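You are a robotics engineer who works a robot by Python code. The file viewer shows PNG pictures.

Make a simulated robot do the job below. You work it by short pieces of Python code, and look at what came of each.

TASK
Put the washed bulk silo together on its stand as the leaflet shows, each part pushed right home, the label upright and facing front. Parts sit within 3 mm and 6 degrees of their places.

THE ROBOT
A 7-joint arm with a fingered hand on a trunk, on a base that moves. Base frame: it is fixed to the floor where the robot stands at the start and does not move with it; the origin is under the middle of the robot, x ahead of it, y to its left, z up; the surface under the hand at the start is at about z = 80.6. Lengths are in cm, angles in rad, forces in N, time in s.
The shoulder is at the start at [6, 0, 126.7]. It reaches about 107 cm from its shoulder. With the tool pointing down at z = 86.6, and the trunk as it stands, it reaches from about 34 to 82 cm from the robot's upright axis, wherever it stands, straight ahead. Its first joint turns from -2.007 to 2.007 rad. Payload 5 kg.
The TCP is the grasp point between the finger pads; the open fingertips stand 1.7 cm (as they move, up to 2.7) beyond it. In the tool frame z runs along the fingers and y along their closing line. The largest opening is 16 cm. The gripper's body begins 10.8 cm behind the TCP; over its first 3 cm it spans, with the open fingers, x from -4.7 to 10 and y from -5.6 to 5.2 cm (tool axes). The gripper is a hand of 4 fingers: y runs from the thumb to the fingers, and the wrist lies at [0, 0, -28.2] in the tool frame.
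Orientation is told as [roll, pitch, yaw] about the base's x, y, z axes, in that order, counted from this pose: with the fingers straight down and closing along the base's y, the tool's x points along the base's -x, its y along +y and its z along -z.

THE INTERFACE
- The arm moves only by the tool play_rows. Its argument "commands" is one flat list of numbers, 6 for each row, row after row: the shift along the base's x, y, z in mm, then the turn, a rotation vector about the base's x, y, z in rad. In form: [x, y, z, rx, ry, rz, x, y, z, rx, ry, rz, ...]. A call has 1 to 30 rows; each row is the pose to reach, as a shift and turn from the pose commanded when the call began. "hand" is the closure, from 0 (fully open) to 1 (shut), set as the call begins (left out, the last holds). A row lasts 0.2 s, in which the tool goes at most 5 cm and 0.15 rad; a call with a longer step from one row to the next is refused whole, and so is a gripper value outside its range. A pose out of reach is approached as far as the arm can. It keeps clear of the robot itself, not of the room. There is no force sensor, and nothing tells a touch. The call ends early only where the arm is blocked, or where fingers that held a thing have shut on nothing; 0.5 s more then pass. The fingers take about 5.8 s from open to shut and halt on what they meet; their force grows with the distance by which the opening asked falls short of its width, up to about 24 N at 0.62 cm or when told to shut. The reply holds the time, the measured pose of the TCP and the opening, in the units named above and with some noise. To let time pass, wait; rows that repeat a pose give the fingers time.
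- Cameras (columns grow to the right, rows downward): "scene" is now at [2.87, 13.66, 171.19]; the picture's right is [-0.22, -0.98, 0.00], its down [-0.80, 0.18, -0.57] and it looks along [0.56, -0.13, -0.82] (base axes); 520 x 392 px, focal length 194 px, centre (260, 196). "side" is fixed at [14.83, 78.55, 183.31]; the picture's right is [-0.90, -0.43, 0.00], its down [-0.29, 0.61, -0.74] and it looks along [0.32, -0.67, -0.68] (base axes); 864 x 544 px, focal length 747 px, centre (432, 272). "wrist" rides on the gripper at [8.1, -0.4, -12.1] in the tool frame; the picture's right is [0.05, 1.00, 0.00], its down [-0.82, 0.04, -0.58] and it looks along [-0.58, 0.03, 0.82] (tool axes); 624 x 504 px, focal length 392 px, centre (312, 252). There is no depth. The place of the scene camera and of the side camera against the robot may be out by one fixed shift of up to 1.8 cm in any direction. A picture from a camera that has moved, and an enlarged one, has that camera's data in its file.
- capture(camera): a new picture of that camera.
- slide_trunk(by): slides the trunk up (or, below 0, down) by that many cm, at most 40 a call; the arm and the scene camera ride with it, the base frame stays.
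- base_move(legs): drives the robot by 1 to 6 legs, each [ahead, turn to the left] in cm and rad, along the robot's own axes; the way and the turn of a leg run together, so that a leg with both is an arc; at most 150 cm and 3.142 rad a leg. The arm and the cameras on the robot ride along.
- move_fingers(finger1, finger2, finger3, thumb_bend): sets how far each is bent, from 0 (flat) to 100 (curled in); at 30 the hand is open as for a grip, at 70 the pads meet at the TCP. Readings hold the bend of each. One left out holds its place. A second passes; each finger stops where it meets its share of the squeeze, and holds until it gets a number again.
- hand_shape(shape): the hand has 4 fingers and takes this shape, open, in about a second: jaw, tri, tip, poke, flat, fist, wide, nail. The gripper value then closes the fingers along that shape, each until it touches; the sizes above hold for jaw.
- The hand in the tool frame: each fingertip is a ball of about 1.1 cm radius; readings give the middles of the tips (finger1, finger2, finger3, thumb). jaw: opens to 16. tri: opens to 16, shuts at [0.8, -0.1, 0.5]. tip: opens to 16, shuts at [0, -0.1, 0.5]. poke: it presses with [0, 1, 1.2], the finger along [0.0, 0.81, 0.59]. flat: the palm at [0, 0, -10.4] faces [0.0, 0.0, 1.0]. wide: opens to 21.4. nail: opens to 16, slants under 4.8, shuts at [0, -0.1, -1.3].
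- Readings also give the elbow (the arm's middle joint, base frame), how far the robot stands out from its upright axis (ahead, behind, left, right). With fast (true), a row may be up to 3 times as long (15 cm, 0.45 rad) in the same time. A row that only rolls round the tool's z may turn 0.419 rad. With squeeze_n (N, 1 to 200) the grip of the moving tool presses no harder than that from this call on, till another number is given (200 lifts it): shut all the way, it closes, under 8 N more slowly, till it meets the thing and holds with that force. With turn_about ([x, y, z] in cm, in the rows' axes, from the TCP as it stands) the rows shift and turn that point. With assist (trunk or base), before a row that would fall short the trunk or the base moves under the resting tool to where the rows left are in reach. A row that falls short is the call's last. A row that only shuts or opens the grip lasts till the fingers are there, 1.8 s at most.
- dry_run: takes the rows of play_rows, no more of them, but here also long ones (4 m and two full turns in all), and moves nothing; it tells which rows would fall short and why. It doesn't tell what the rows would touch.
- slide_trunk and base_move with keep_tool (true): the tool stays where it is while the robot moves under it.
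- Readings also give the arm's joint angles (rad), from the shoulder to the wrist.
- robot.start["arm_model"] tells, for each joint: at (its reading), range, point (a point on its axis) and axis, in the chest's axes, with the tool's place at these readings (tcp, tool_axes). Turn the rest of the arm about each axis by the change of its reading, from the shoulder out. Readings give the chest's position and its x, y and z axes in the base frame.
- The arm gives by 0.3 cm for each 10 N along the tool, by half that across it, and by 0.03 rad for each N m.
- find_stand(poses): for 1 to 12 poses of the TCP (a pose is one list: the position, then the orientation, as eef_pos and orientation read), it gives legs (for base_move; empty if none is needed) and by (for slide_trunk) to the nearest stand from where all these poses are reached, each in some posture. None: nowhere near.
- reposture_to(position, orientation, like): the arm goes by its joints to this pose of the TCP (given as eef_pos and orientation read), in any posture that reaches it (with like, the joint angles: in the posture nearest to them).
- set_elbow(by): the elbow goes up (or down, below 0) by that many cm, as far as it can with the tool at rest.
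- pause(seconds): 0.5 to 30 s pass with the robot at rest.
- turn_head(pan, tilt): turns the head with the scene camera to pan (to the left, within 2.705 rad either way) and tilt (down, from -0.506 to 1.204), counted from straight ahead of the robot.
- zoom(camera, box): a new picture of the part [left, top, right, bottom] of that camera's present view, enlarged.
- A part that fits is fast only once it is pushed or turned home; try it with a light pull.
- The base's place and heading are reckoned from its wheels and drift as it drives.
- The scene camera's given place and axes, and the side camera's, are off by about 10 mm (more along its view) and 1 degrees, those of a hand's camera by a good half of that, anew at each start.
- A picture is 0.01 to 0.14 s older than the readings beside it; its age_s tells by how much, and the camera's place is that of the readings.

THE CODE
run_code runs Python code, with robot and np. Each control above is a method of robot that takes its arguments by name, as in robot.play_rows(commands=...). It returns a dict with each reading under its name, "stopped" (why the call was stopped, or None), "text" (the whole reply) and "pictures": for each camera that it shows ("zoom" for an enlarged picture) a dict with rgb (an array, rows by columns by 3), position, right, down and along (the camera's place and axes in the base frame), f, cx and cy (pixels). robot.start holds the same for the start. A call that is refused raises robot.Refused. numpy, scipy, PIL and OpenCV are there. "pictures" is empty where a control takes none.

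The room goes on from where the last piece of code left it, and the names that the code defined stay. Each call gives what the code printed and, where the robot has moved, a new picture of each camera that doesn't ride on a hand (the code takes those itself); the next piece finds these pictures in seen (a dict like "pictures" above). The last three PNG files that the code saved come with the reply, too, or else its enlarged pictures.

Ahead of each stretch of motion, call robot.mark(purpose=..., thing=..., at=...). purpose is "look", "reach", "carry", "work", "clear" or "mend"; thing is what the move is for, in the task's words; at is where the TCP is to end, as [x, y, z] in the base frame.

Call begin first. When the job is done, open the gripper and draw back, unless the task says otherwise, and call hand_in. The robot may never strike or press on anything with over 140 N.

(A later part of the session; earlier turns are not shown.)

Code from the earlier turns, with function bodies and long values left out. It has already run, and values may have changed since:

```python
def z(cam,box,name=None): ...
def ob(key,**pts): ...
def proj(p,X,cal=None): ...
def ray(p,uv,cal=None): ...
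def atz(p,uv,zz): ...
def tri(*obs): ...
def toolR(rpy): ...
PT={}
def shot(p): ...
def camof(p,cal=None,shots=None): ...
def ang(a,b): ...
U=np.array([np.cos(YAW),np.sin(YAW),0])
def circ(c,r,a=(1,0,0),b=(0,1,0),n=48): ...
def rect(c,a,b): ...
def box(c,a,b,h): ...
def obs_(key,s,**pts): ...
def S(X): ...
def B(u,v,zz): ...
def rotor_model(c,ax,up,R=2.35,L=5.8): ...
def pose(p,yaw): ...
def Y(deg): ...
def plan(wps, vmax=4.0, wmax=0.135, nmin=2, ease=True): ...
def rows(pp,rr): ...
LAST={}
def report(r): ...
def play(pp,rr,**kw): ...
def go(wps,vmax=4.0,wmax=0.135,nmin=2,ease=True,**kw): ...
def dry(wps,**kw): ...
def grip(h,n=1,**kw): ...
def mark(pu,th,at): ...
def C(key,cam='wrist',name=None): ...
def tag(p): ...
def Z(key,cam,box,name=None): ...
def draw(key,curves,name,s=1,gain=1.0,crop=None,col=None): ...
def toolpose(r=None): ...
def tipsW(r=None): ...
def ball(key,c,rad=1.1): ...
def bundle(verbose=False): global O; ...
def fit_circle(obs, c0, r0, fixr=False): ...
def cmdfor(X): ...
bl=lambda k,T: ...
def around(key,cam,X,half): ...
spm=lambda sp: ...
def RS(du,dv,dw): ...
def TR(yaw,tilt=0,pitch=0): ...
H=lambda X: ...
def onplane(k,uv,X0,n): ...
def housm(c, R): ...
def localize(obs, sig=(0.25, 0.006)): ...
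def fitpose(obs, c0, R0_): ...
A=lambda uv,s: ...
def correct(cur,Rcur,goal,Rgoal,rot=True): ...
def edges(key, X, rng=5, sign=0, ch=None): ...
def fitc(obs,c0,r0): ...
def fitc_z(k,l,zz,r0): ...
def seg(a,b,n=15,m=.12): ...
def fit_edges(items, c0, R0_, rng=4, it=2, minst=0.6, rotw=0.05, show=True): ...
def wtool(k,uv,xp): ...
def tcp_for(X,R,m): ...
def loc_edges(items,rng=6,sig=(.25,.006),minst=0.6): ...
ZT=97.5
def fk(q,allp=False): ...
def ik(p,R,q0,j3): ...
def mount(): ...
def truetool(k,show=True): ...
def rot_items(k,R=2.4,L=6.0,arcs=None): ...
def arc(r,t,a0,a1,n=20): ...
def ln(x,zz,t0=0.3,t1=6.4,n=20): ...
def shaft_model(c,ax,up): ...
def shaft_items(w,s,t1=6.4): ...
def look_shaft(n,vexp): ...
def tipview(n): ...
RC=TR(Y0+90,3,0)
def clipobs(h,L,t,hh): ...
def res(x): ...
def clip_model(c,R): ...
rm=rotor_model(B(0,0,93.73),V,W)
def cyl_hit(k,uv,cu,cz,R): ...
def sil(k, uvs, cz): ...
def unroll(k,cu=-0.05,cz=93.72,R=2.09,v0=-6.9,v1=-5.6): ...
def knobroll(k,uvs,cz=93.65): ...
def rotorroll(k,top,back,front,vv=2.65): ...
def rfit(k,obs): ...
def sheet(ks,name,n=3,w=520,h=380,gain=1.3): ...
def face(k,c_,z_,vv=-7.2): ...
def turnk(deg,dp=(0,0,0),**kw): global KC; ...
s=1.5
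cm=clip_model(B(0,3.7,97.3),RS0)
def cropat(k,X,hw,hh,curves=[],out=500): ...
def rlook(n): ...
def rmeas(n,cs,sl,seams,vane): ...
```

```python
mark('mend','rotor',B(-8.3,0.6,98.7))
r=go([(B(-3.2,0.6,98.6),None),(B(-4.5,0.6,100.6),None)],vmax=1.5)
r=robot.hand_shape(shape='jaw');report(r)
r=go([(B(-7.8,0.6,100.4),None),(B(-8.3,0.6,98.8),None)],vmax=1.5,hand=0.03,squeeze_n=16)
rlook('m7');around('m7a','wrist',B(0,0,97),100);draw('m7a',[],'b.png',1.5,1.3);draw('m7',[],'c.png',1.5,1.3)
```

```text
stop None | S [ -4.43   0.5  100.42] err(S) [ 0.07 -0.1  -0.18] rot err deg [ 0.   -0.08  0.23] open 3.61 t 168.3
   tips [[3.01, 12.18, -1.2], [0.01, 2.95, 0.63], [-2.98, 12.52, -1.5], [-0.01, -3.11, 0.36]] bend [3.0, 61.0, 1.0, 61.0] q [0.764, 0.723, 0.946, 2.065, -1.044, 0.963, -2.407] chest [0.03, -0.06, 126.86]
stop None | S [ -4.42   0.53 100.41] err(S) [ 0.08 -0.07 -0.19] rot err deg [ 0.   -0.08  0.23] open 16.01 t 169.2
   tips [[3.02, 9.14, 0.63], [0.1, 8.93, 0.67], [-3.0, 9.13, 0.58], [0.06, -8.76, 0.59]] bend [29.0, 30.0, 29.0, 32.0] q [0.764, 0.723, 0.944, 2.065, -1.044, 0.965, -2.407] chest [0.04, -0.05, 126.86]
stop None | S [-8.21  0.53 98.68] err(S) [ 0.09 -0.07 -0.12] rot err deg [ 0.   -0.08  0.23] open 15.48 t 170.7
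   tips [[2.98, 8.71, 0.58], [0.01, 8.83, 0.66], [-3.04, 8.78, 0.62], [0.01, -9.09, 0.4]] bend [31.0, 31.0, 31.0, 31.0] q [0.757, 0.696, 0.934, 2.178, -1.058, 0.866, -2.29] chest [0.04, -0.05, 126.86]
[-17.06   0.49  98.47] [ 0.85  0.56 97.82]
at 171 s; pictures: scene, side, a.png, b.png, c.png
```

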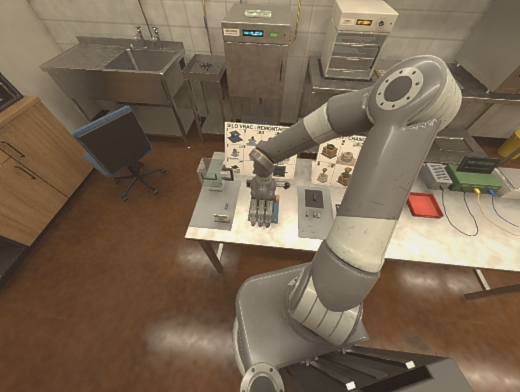

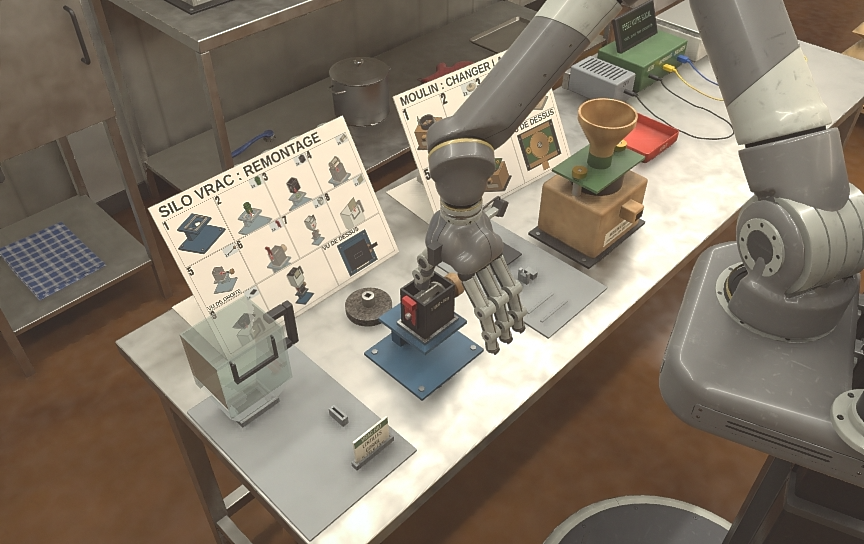

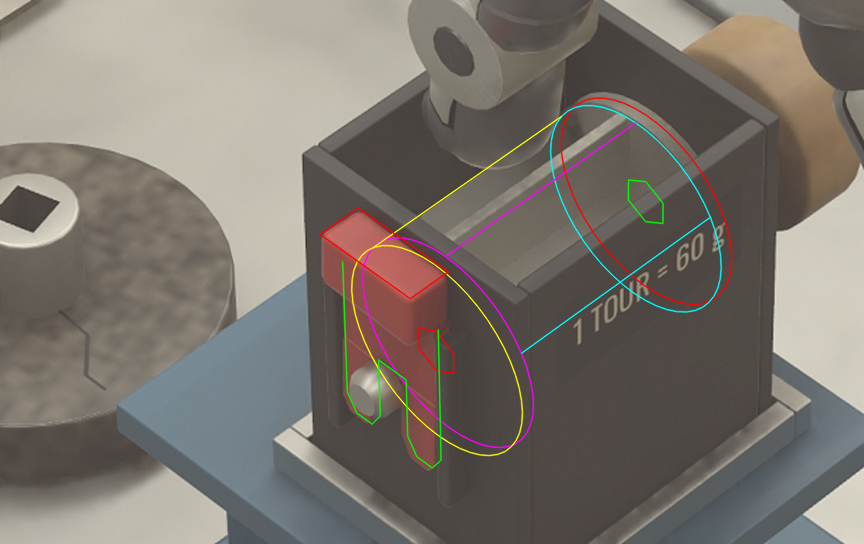

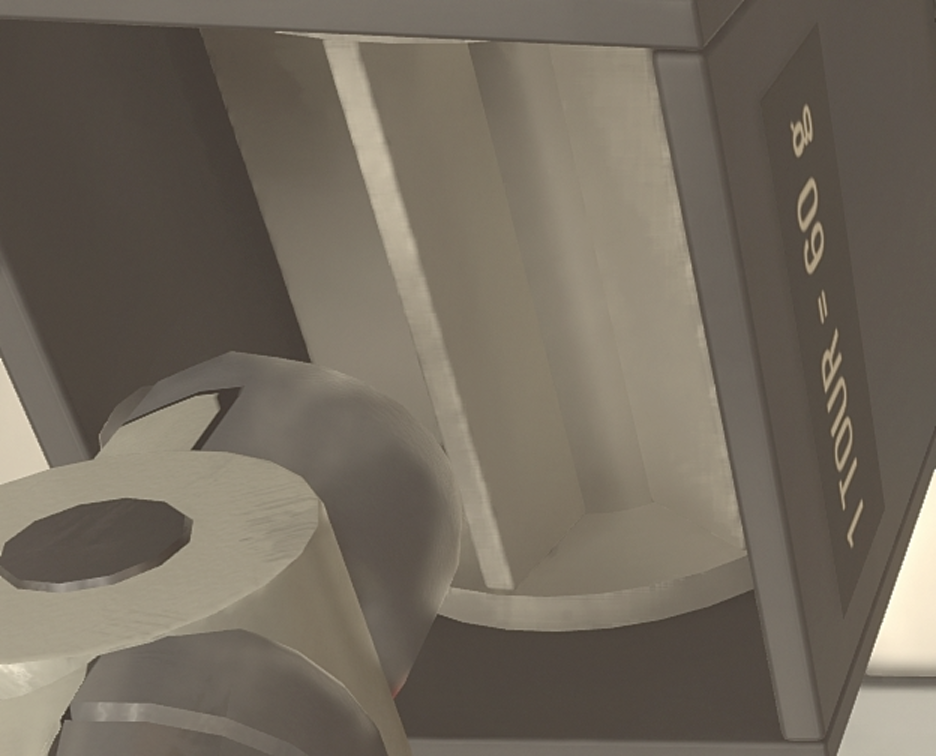

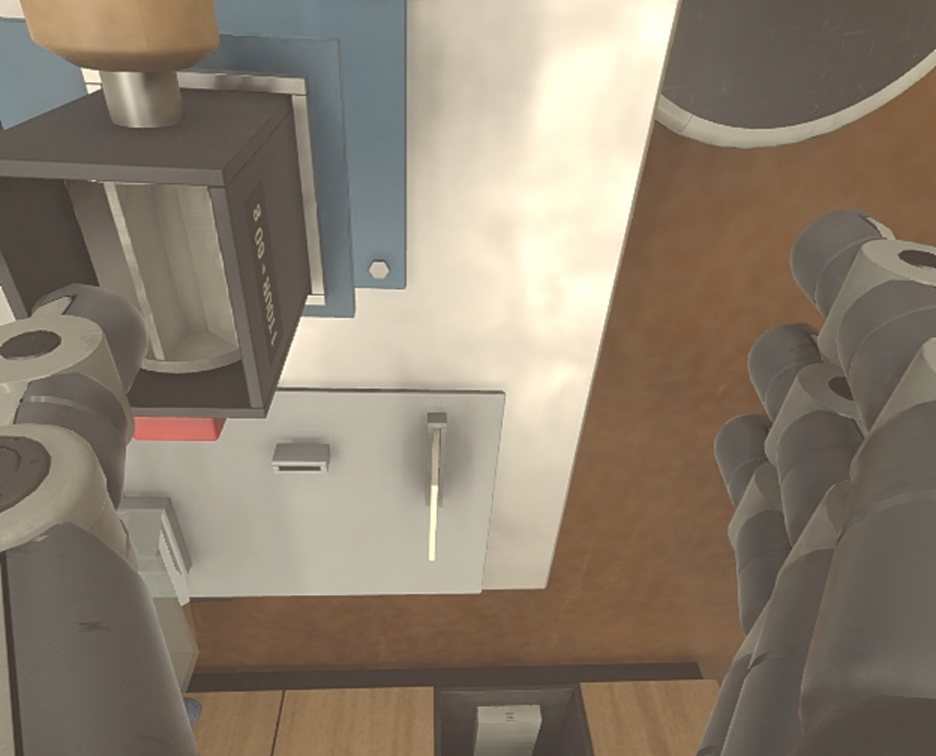

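```python
def rlook2(n):
    C(n);around(n+'s','side',B(0,3,96),50);around(n+'a','wrist',B(0,0,97),125);Z(n+'b','wrist',[0,0,180,145])
    print(S(tipsW()[3]))
    draw(n+'s',rm+cm,'a.png',1,1.3);draw(n+'a',[],'b.png',1.5,1.3);draw(n+'b',[],'c.png',1.5,1.0)
mark('mend','rotor',B(-8.25,0.6,97.85))
r=go([(B(-8.08,0.6,98.3),None),(B(-8.08,0.6,97.92),None),(B(-8.22,0.6,97.86),None)],vmax=0.3)
rlook2('m8')
```

```text
stop None | S [-8.06  0.67 97.87] err(S) [0.16 0.07 0.01] rot err deg [ 0.   -0.08  0.23] open 15.48 t 172.0
   tips [[2.98, 8.71, 0.58], [0.01, 8.83, 0.66], [-3.04, 8.78, 0.62], [0.01, -9.09, 0.4]] bend [31.0, 31.0, 31.0, 31.0] q [0.738, 0.716, 0.908, 2.173, -1.077, 0.848, -2.271] chest [0.04, -0.05, 126.86]
[ 0.99  0.69 97.01]
at 172 s; pictures: scene, side, a.png, b.png, c.png
```

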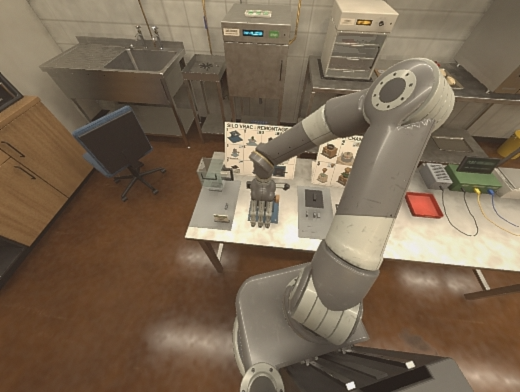

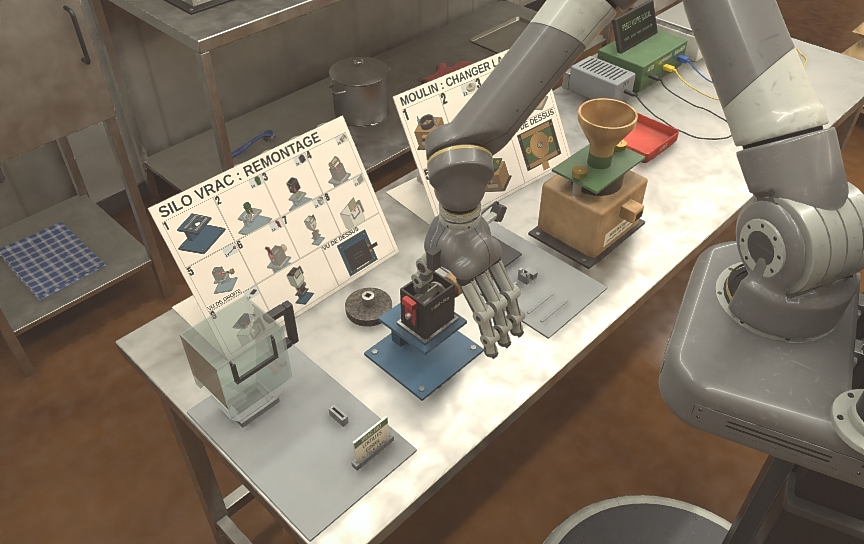

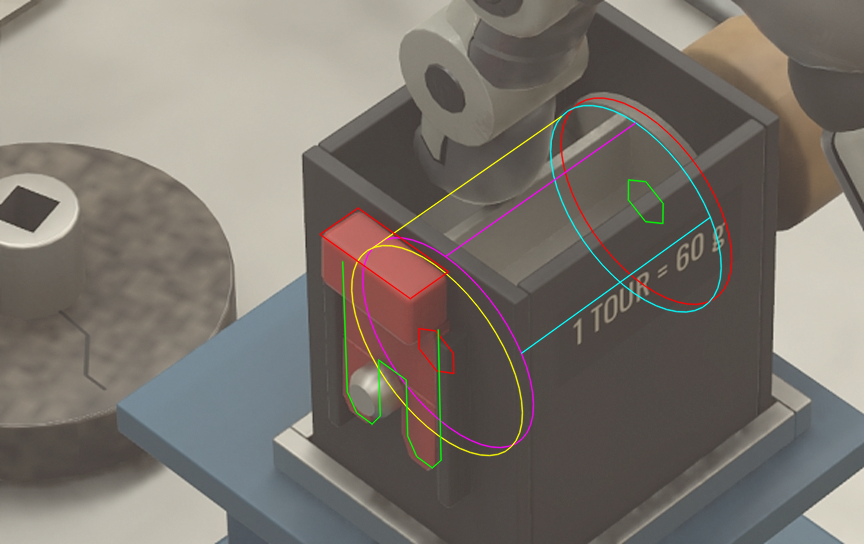

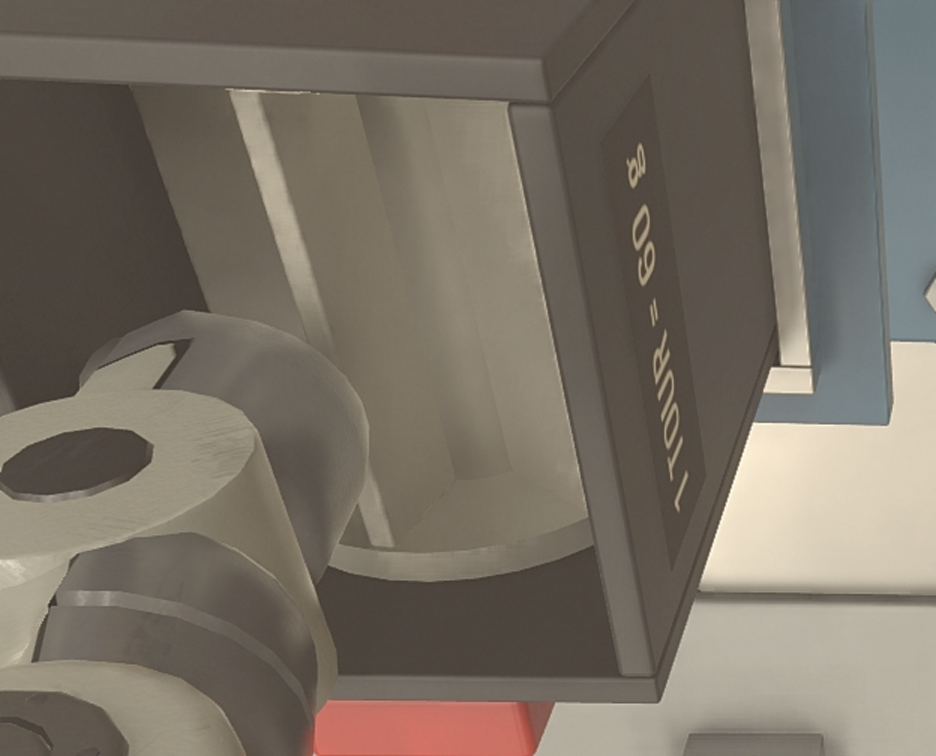

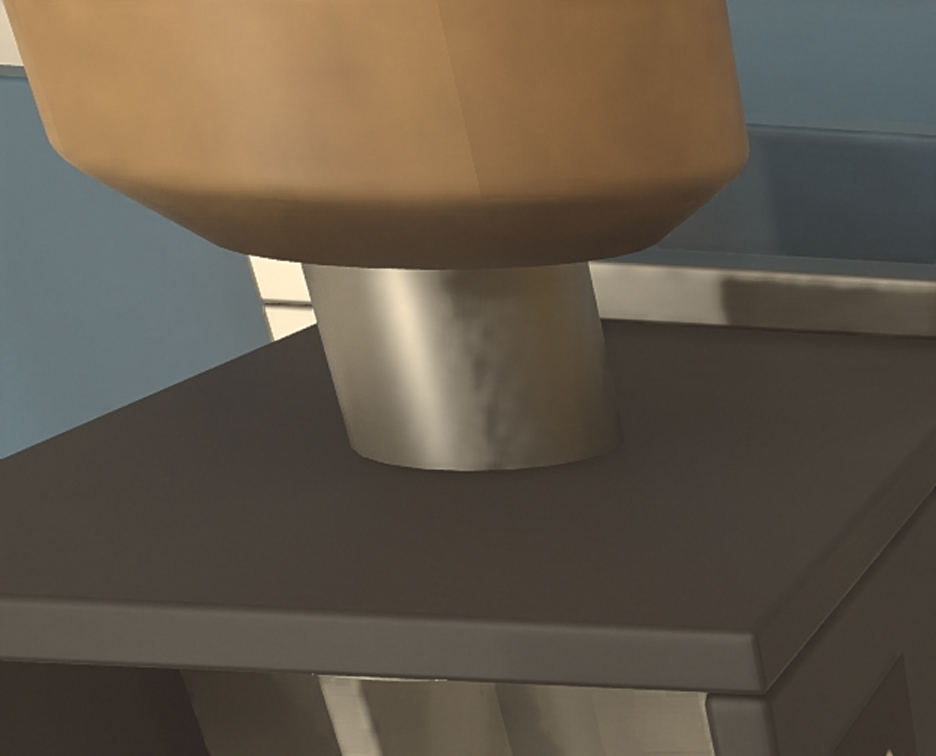

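```python
mark('mend','rotor',B(-8.22,0.6,97.52))
r=go([(B(-8.22,0.6,97.52),None)],vmax=0.2)
rlook2('m9')
```

```text
stop None | S [-8.15  0.62 97.59] err(S) [0.07 0.02 0.07] rot err deg [ 0.12 -0.77  0.4 ] open 15.49 t 172.9
   tips [[2.98, 8.71, 0.58], [0.01, 8.83, 0.66], [-3.04, 8.78, 0.62], [-0.03, -9.13, 0.41]] bend [31.0, 31.0, 31.0, 32.0] q [0.735, 0.716, 0.902, 2.18, -1.086, 0.834, -2.257] chest [0.02, -0.05, 126.86]
[ 0.96  0.71 96.82]
at 173 s; pictures: scene, side, a.png, b.png, c.png
```

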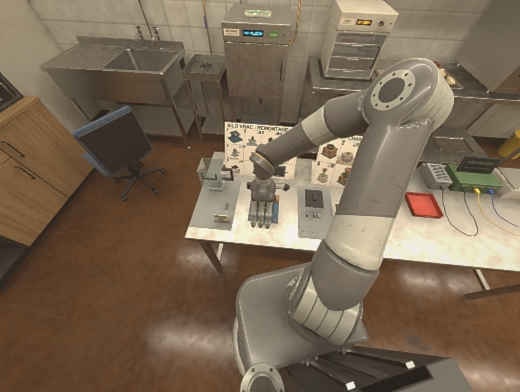

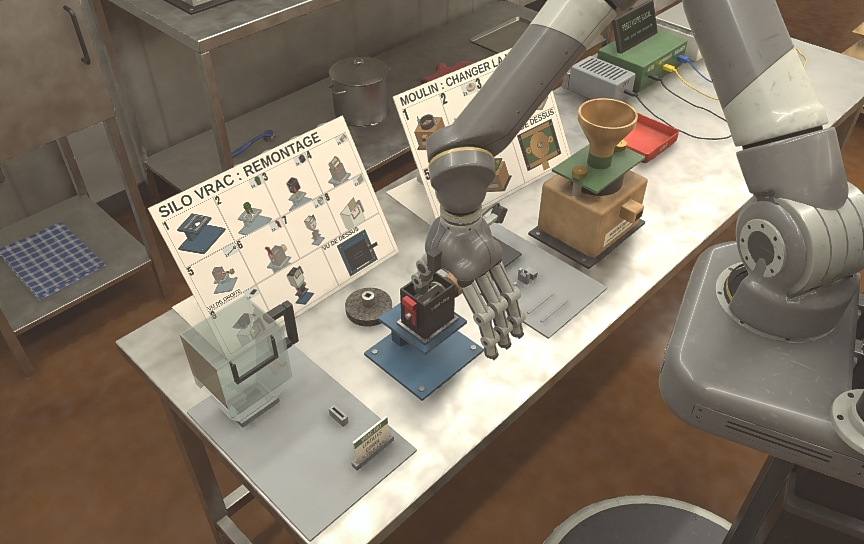

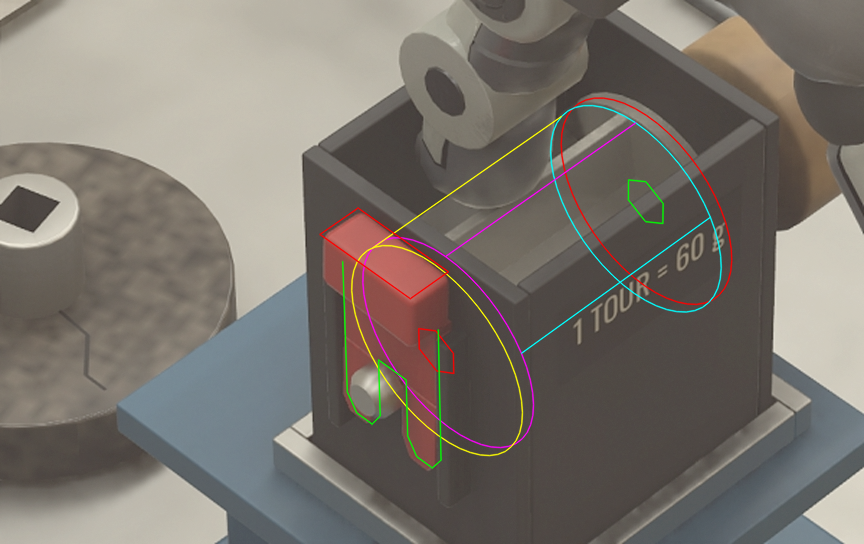

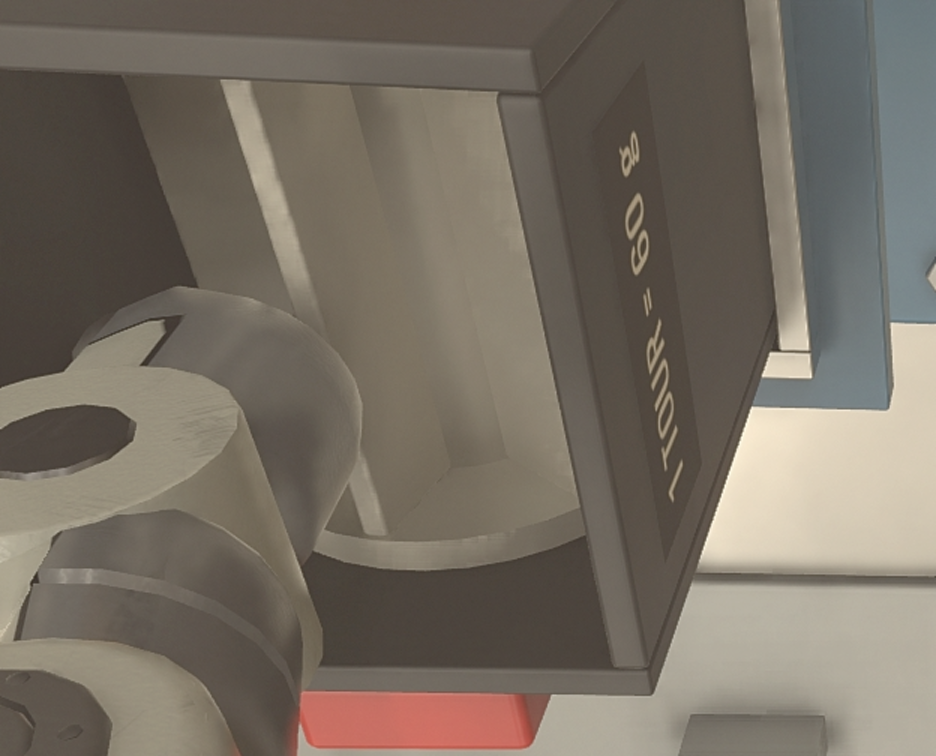

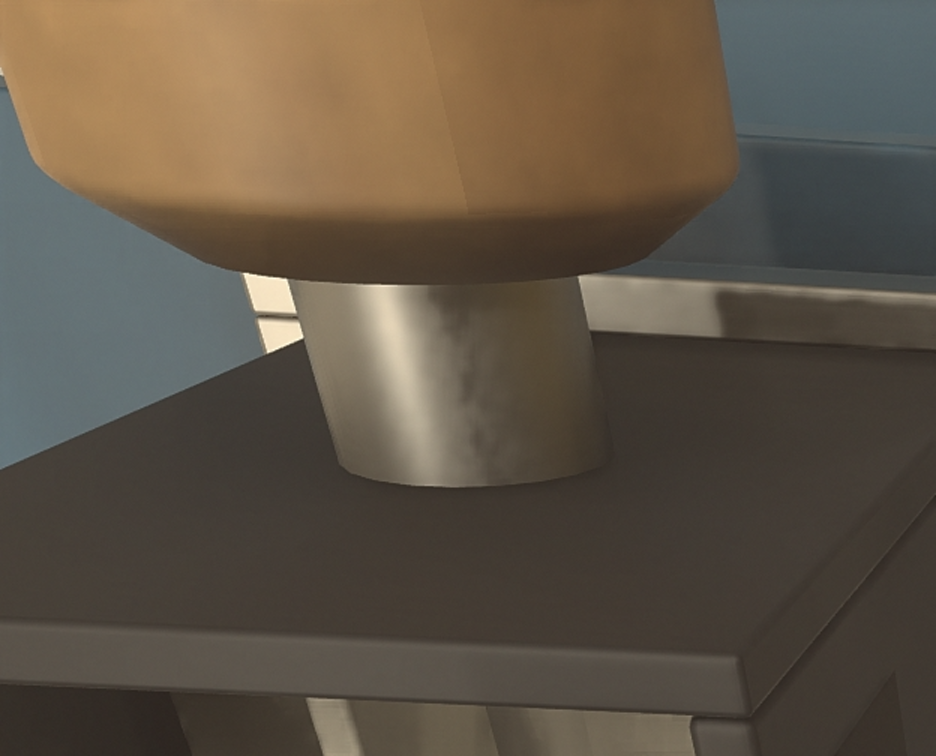

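```python
mark('mend','rotor',B(-8.62,0.6,97.68))
r=go([(B(-8.62,0.6,97.68),None)],vmax=0.2)
rlook2('m10')
```

```text
stop None | S [-8.51  0.66 97.77] err(S) [0.11 0.06 0.09] rot err deg [ 0.   -0.65  0.18] open 15.49 t 174.1
   tips [[2.98, 8.71, 0.58], [0.01, 8.83, 0.66], [-3.04, 8.78, 0.62], [-0.03, -9.14, 0.4]] bend [31.0, 31.0, 31.0, 32.0] q [0.735, 0.707, 0.906, 2.189, -1.082, 0.831, -2.25] chest [0.04, -0.05, 126.86]
[ 0.61  0.72 97.  ]
at 174 s; pictures: scene, side, a.png, b.png, c.png
```

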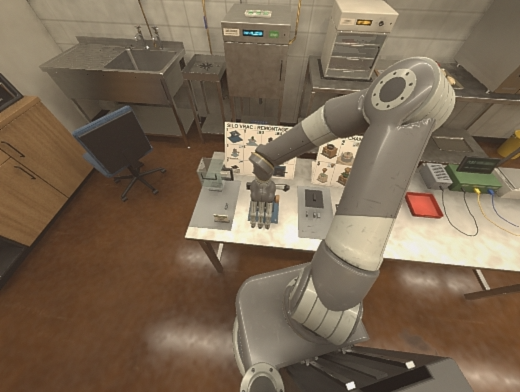

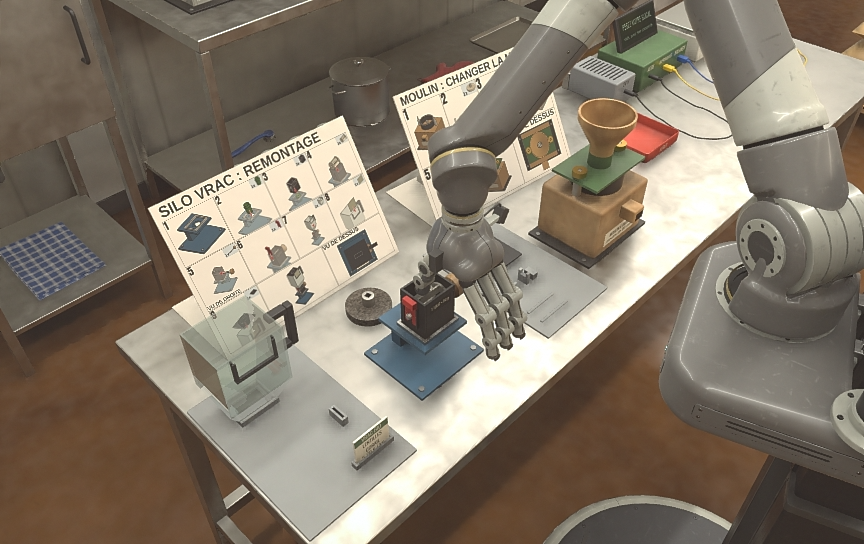

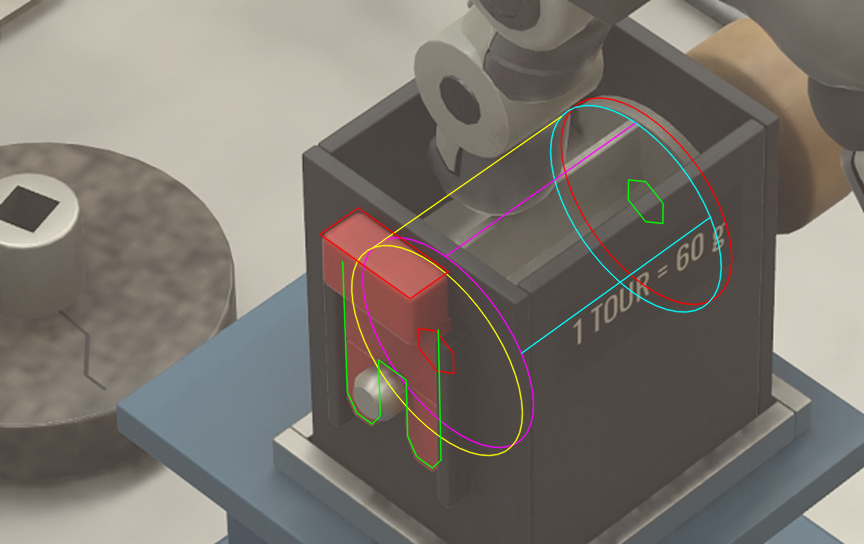

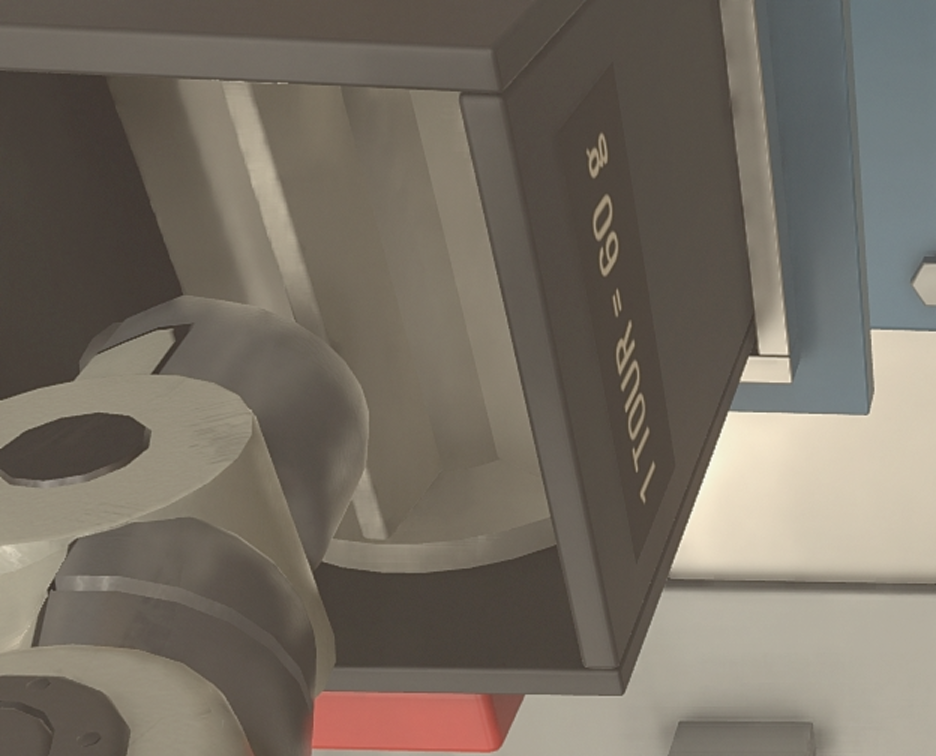

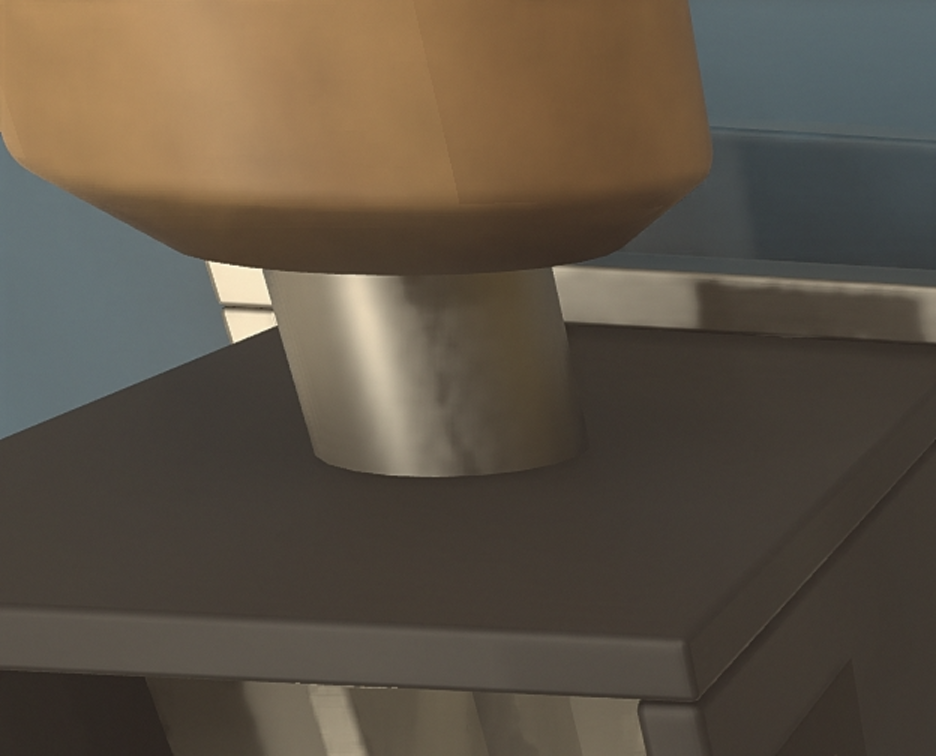

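```python
def rmeas2(n,cs,col,seam,vane):
    pts=[B(-2.9,-3.57,ZT),B(-2.9,3.57,ZT)]
    localize([(n+'a',X,A(q,1.5)) for X,q in zip(pts,cs)])
    cu,Rk=sil(n+'b',[A(q,1.5) for q in col],93.72);print('collar u',cu,Rk)
    print('shaft roll',cyl_hit(n+'b',A(seam,1.5),cu,93.72,2.09)[1]+38.7)
    for q in vane: print('vane',S(atz(n+'a',A(q,1.5),95.98)))
rmeas2('m10',[(496,48),(622,696)],[(276,310),(563,310)],(435,100),[(235,84),(375,538)])
print(S(atz('m10s',(632,124),95.98)),S(atz('m10s',(464,244),95.98)))
```

```text
loc [-0.16 -0.05 -0.2 ] [ 0.17  0.14 -0.34] max px 0.16111283031835913
collar u -0.09747915071016452 0.8912093061103529
shaft roll 4.720570900139954
vane [ 0.1  -2.59 95.98]
vane [ 0.07  2.62 95.98]
[ 0.1  -2.6  95.98] [ 0.07  2.04 95.98]
at 174 s; pictures: none, as the robot has not moved
```

```python
mark('mend','rotor',B(-8.85,0.6,97.72))
r=go([(B(-8.85,0.6,97.72),None)],vmax=0.2)
rlook2('m11')
```

```text
stop None | S [-8.75  0.7  97.7 ] err(S) [ 0.1   0.1  -0.02] rot err deg [ 0.   -0.65  0.18] open 15.61 t 174.8
   tips [[2.98, 8.71, 0.58], [0.01, 8.83, 0.66], [-3.04, 8.78, 0.62], [-0.03, -9.14, 0.4]] bend [31.0, 31.0, 31.0, 31.0] q [0.738, 0.703, 0.908, 2.196, -1.082, 0.829, -2.248] chest [0.02, -0.05, 126.86]
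[ 0.37  0.75 96.93]
at 175 s; pictures: scene, side, a.png, b.png, c.png
```

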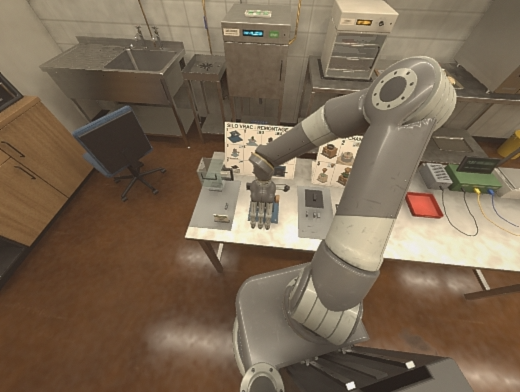

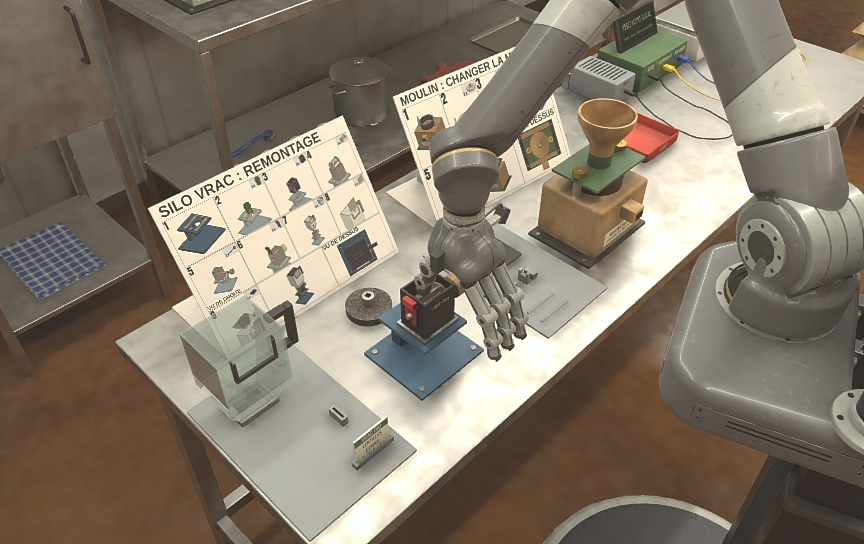

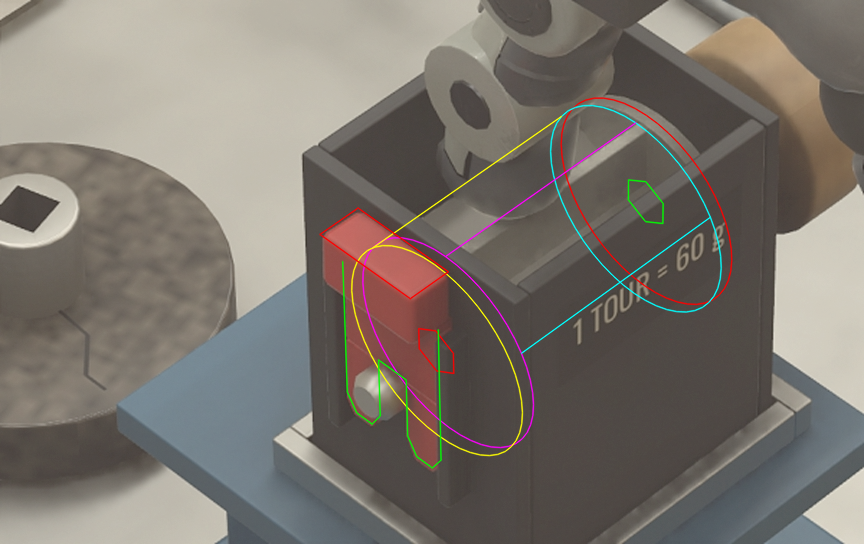

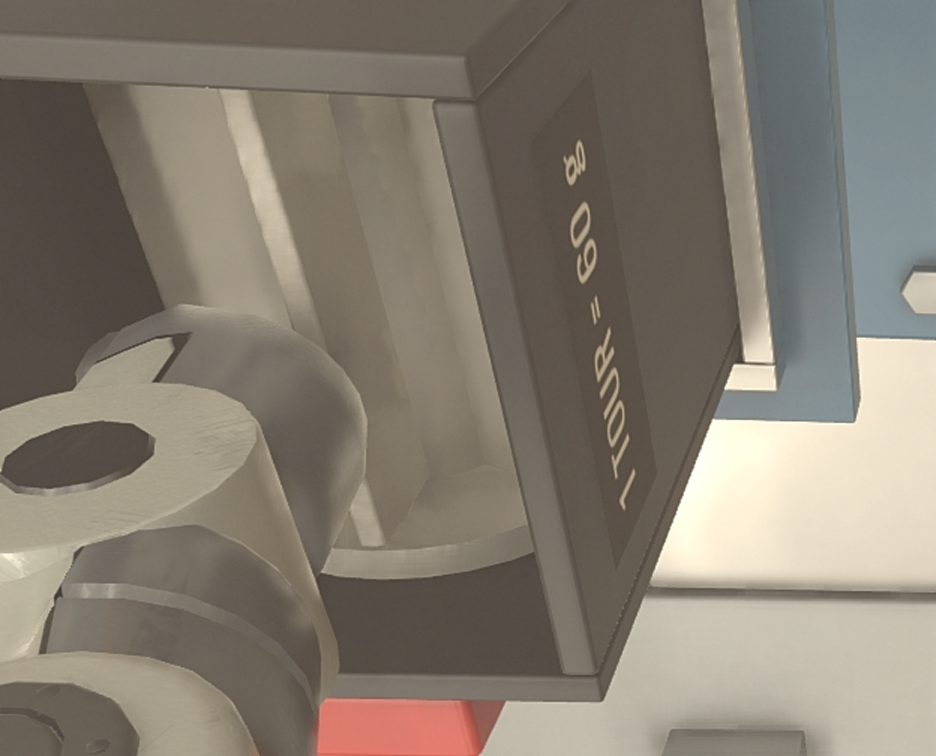

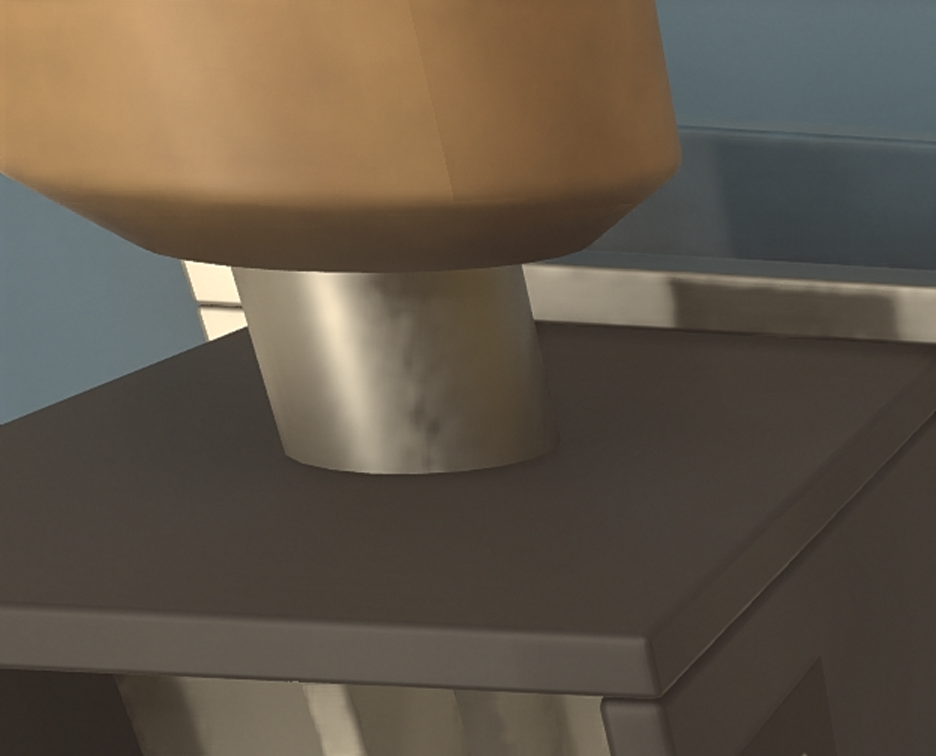

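```python
rmeas2('m11',[(466,56),(600,702)],[(245,310),(533,310)],(430,100),[(233,91),(372,545)])
mark('clear','rotor',B(-7.0,2,103))
r=go([(B(-8.68,0.6,98.3),None),(B(-8.4,0.8,100.5),None),(B(-7.0,2.0,103),None)],vmax=1.5)
C('n0');around('n0s','side',B(0,3,96),50);draw('n0s',rm+cm,'a.png',1,1.3)
around('n0h','side',B(13.5,28,90),110);draw('n0h',[np.array([PT[k] for k in('oFL','oFR','oBR','oBL','oFL')])],'b.png',1.5,1.2)
around('n0n','side',B(13.5,28.9,82),45);draw('n0n',[],'c.png',1.5,1.2)
```

```text
loc [-0.02 -0.1  -0.14] [ 0.14  0.12 -0.19] max px 0.10447774656876165
collar u -0.1255045008511514 0.8925775813361897
shaft roll 0.010504803464428392
vane [-0.11 -2.61 95.98]
vane [-0.13  2.62 95.98]
stop None | S [ -7.02   2.06 102.99] err(S) [-0.02  0.06 -0.01] rot err deg [-0.11 -0.14  0.23] open 15.53 t 176.5
   tips [[2.98, 8.71, 0.58], [0.01, 8.83, 0.66], [-3.04, 8.78, 0.62], [0.03, -8.96, 0.51]] bend [31.0, 31.0, 31.0, 31.0] q [0.778, 0.648, 1.005, 2.117, -0.984, 0.974, -2.393] chest [0.05, -0.04, 126.86]
at 177 s; pictures: scene, side, a.png, b.png, c.png
```

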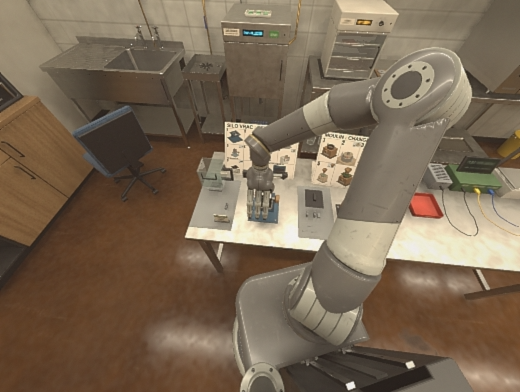

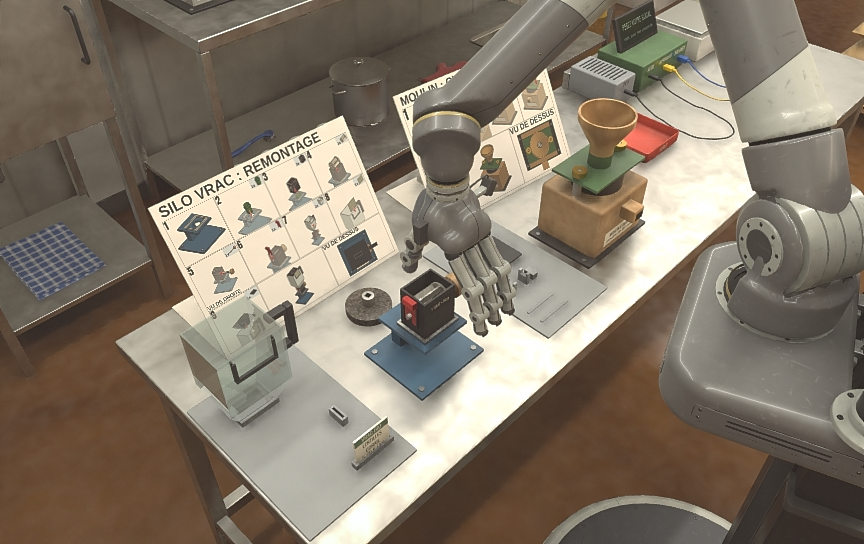

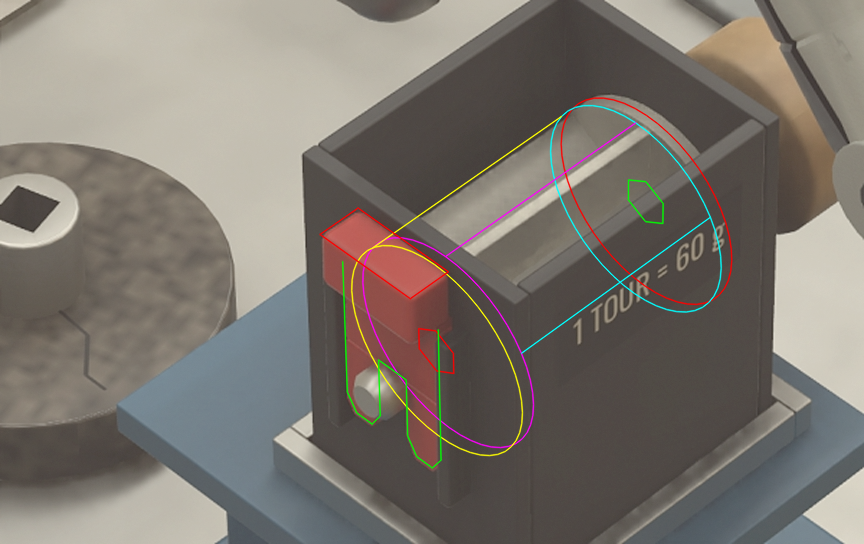

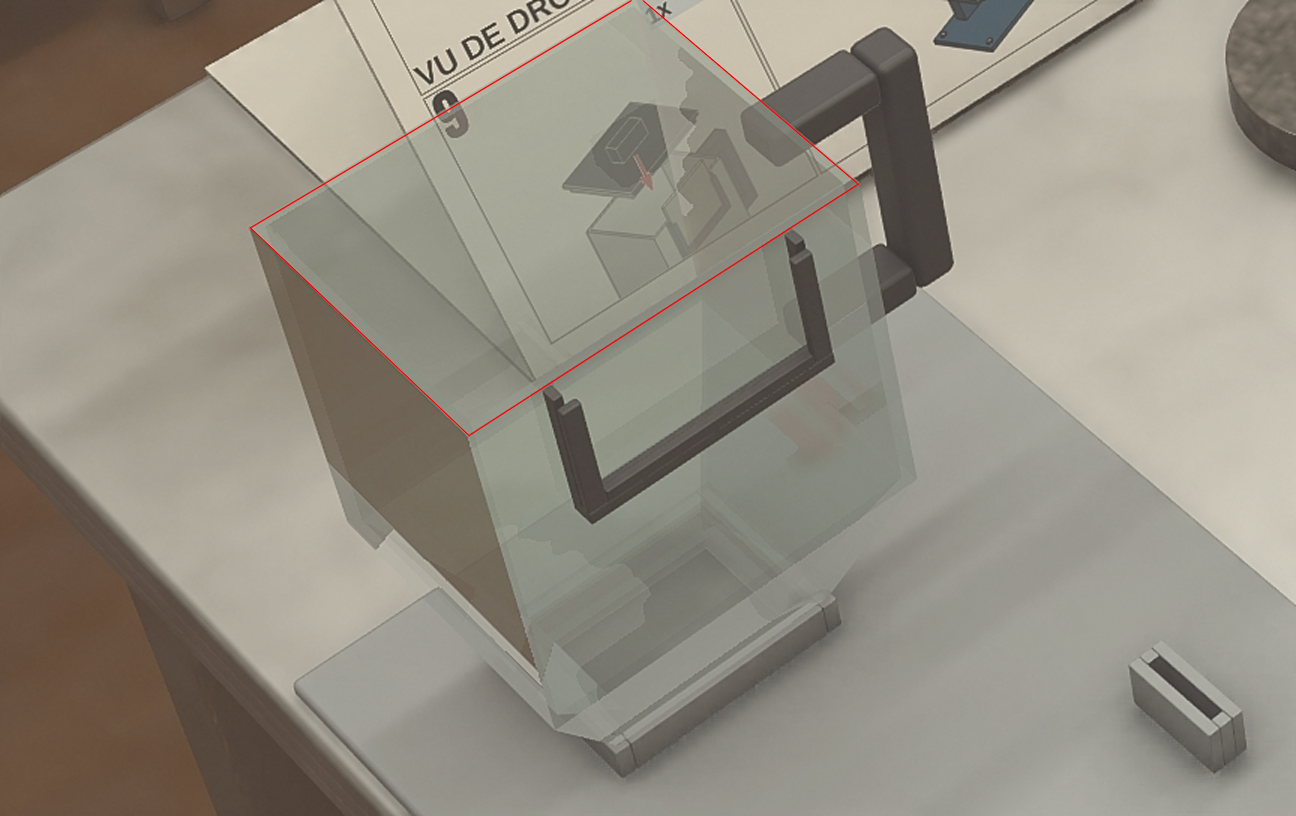

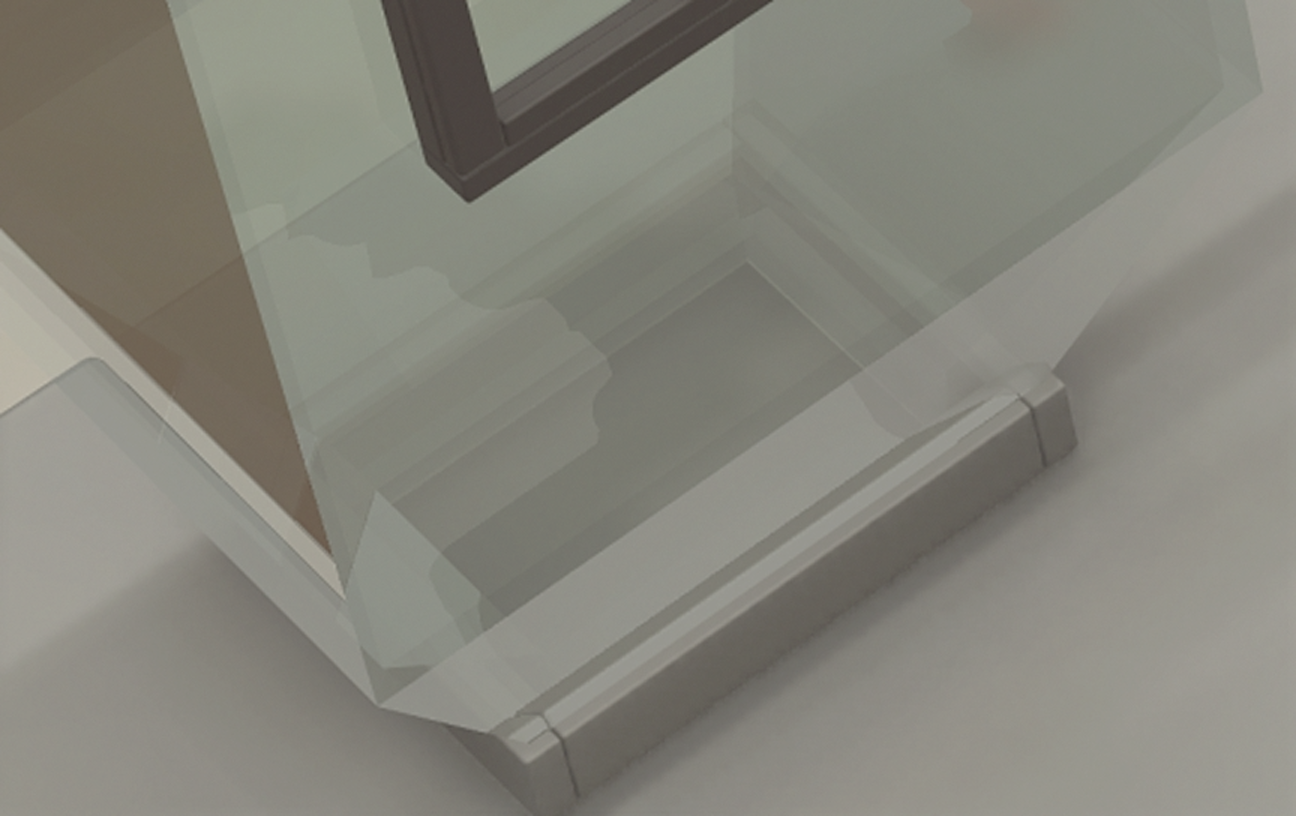

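```python
print('vane',S(atz('n0s',(644,133),95.98)),S(atz('n0s',(475,250),95.98)))
k='n0n'
print('holder FR bottom',S(atz(k,A((1078,443),s),80.52)))
b=atz(k,A((1078,443),s),80.52)
print('holder FR top',S(onplane(k,A((1064,383),s),b,U)),'FL top',S(onplane(k,A((528,763),s),b,U)))
print('body FL bottom',S(onplane(k,A((380,707),s),B(8.55,0,0),U)),'FR',S(onplane(k,A((1262,92),s),B(8.6,0,0),U)))
for uu in(10.5,10.65,10.8):print('funnel FL bottom',S(onplane(k,A((528,743),s),B(uu,0,0),U)))
print('neck inner BR',S(atz(k,A((748,261),s),80.52)))
k='n0h'
for nm,q,uu in [('spL top back-left',(543,391),8.55),('spR top back-left',(786,236),8.6),('lipL top front-left',(564,413),7.73),('lipR top front right',(812,256),7.8),('uL',(592,524),7.73),('uR',(835,360),7.8)]:print(nm,S(onplane(k,A(q,s),B(uu,0,0),U)))
dry([(B(13.1,29.1,103),RC),(B(13.1,29.1,96.8),None),(B(13.1,29.1,100),None),(B(8,20,113),None),(B(0,0,115),None)])
draw('n0',rm,'a.png',2,1.2)
```

```text
vane [-0.24 -2.58 95.98] [-0.2   2.01 95.98]
holder FR bottom [10.59 25.15 80.52]
holder FR top [10.59 25.16 81.66] FL top [10.59 32.71 81.61]
body FL bottom [ 8.55 34.97 86.8 ] FR [ 8.6  22.97 86.78]
funnel FL bottom [10.5  32.68 82.04]
funnel FL bottom [10.65 32.62 81.84]
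funnel FL bottom [10.8  32.55 81.64]
neck inner BR [15.61 26.28 80.52]
spL top back-left [ 8.55 32.78 98.72]
spR top back-left [ 8.6  25.33 98.61]
lipL top front-left [ 7.73 32.76 98.54]
lipR top front right [ 7.8  25.15 98.32]
uL [ 7.73 32.83 94.25]
uR [ 7.8  25.12 94.22]
23 every row is in reach
fingertips at the last pose, as now bent (base frame): [[46.2, -1.0, 114.8], [47.2, 1.8, 114.7], [48.1, 4.7, 114.8], [64.0, -3.9, 114.0]]
at 177 s; pictures: scene, side, a.png
```

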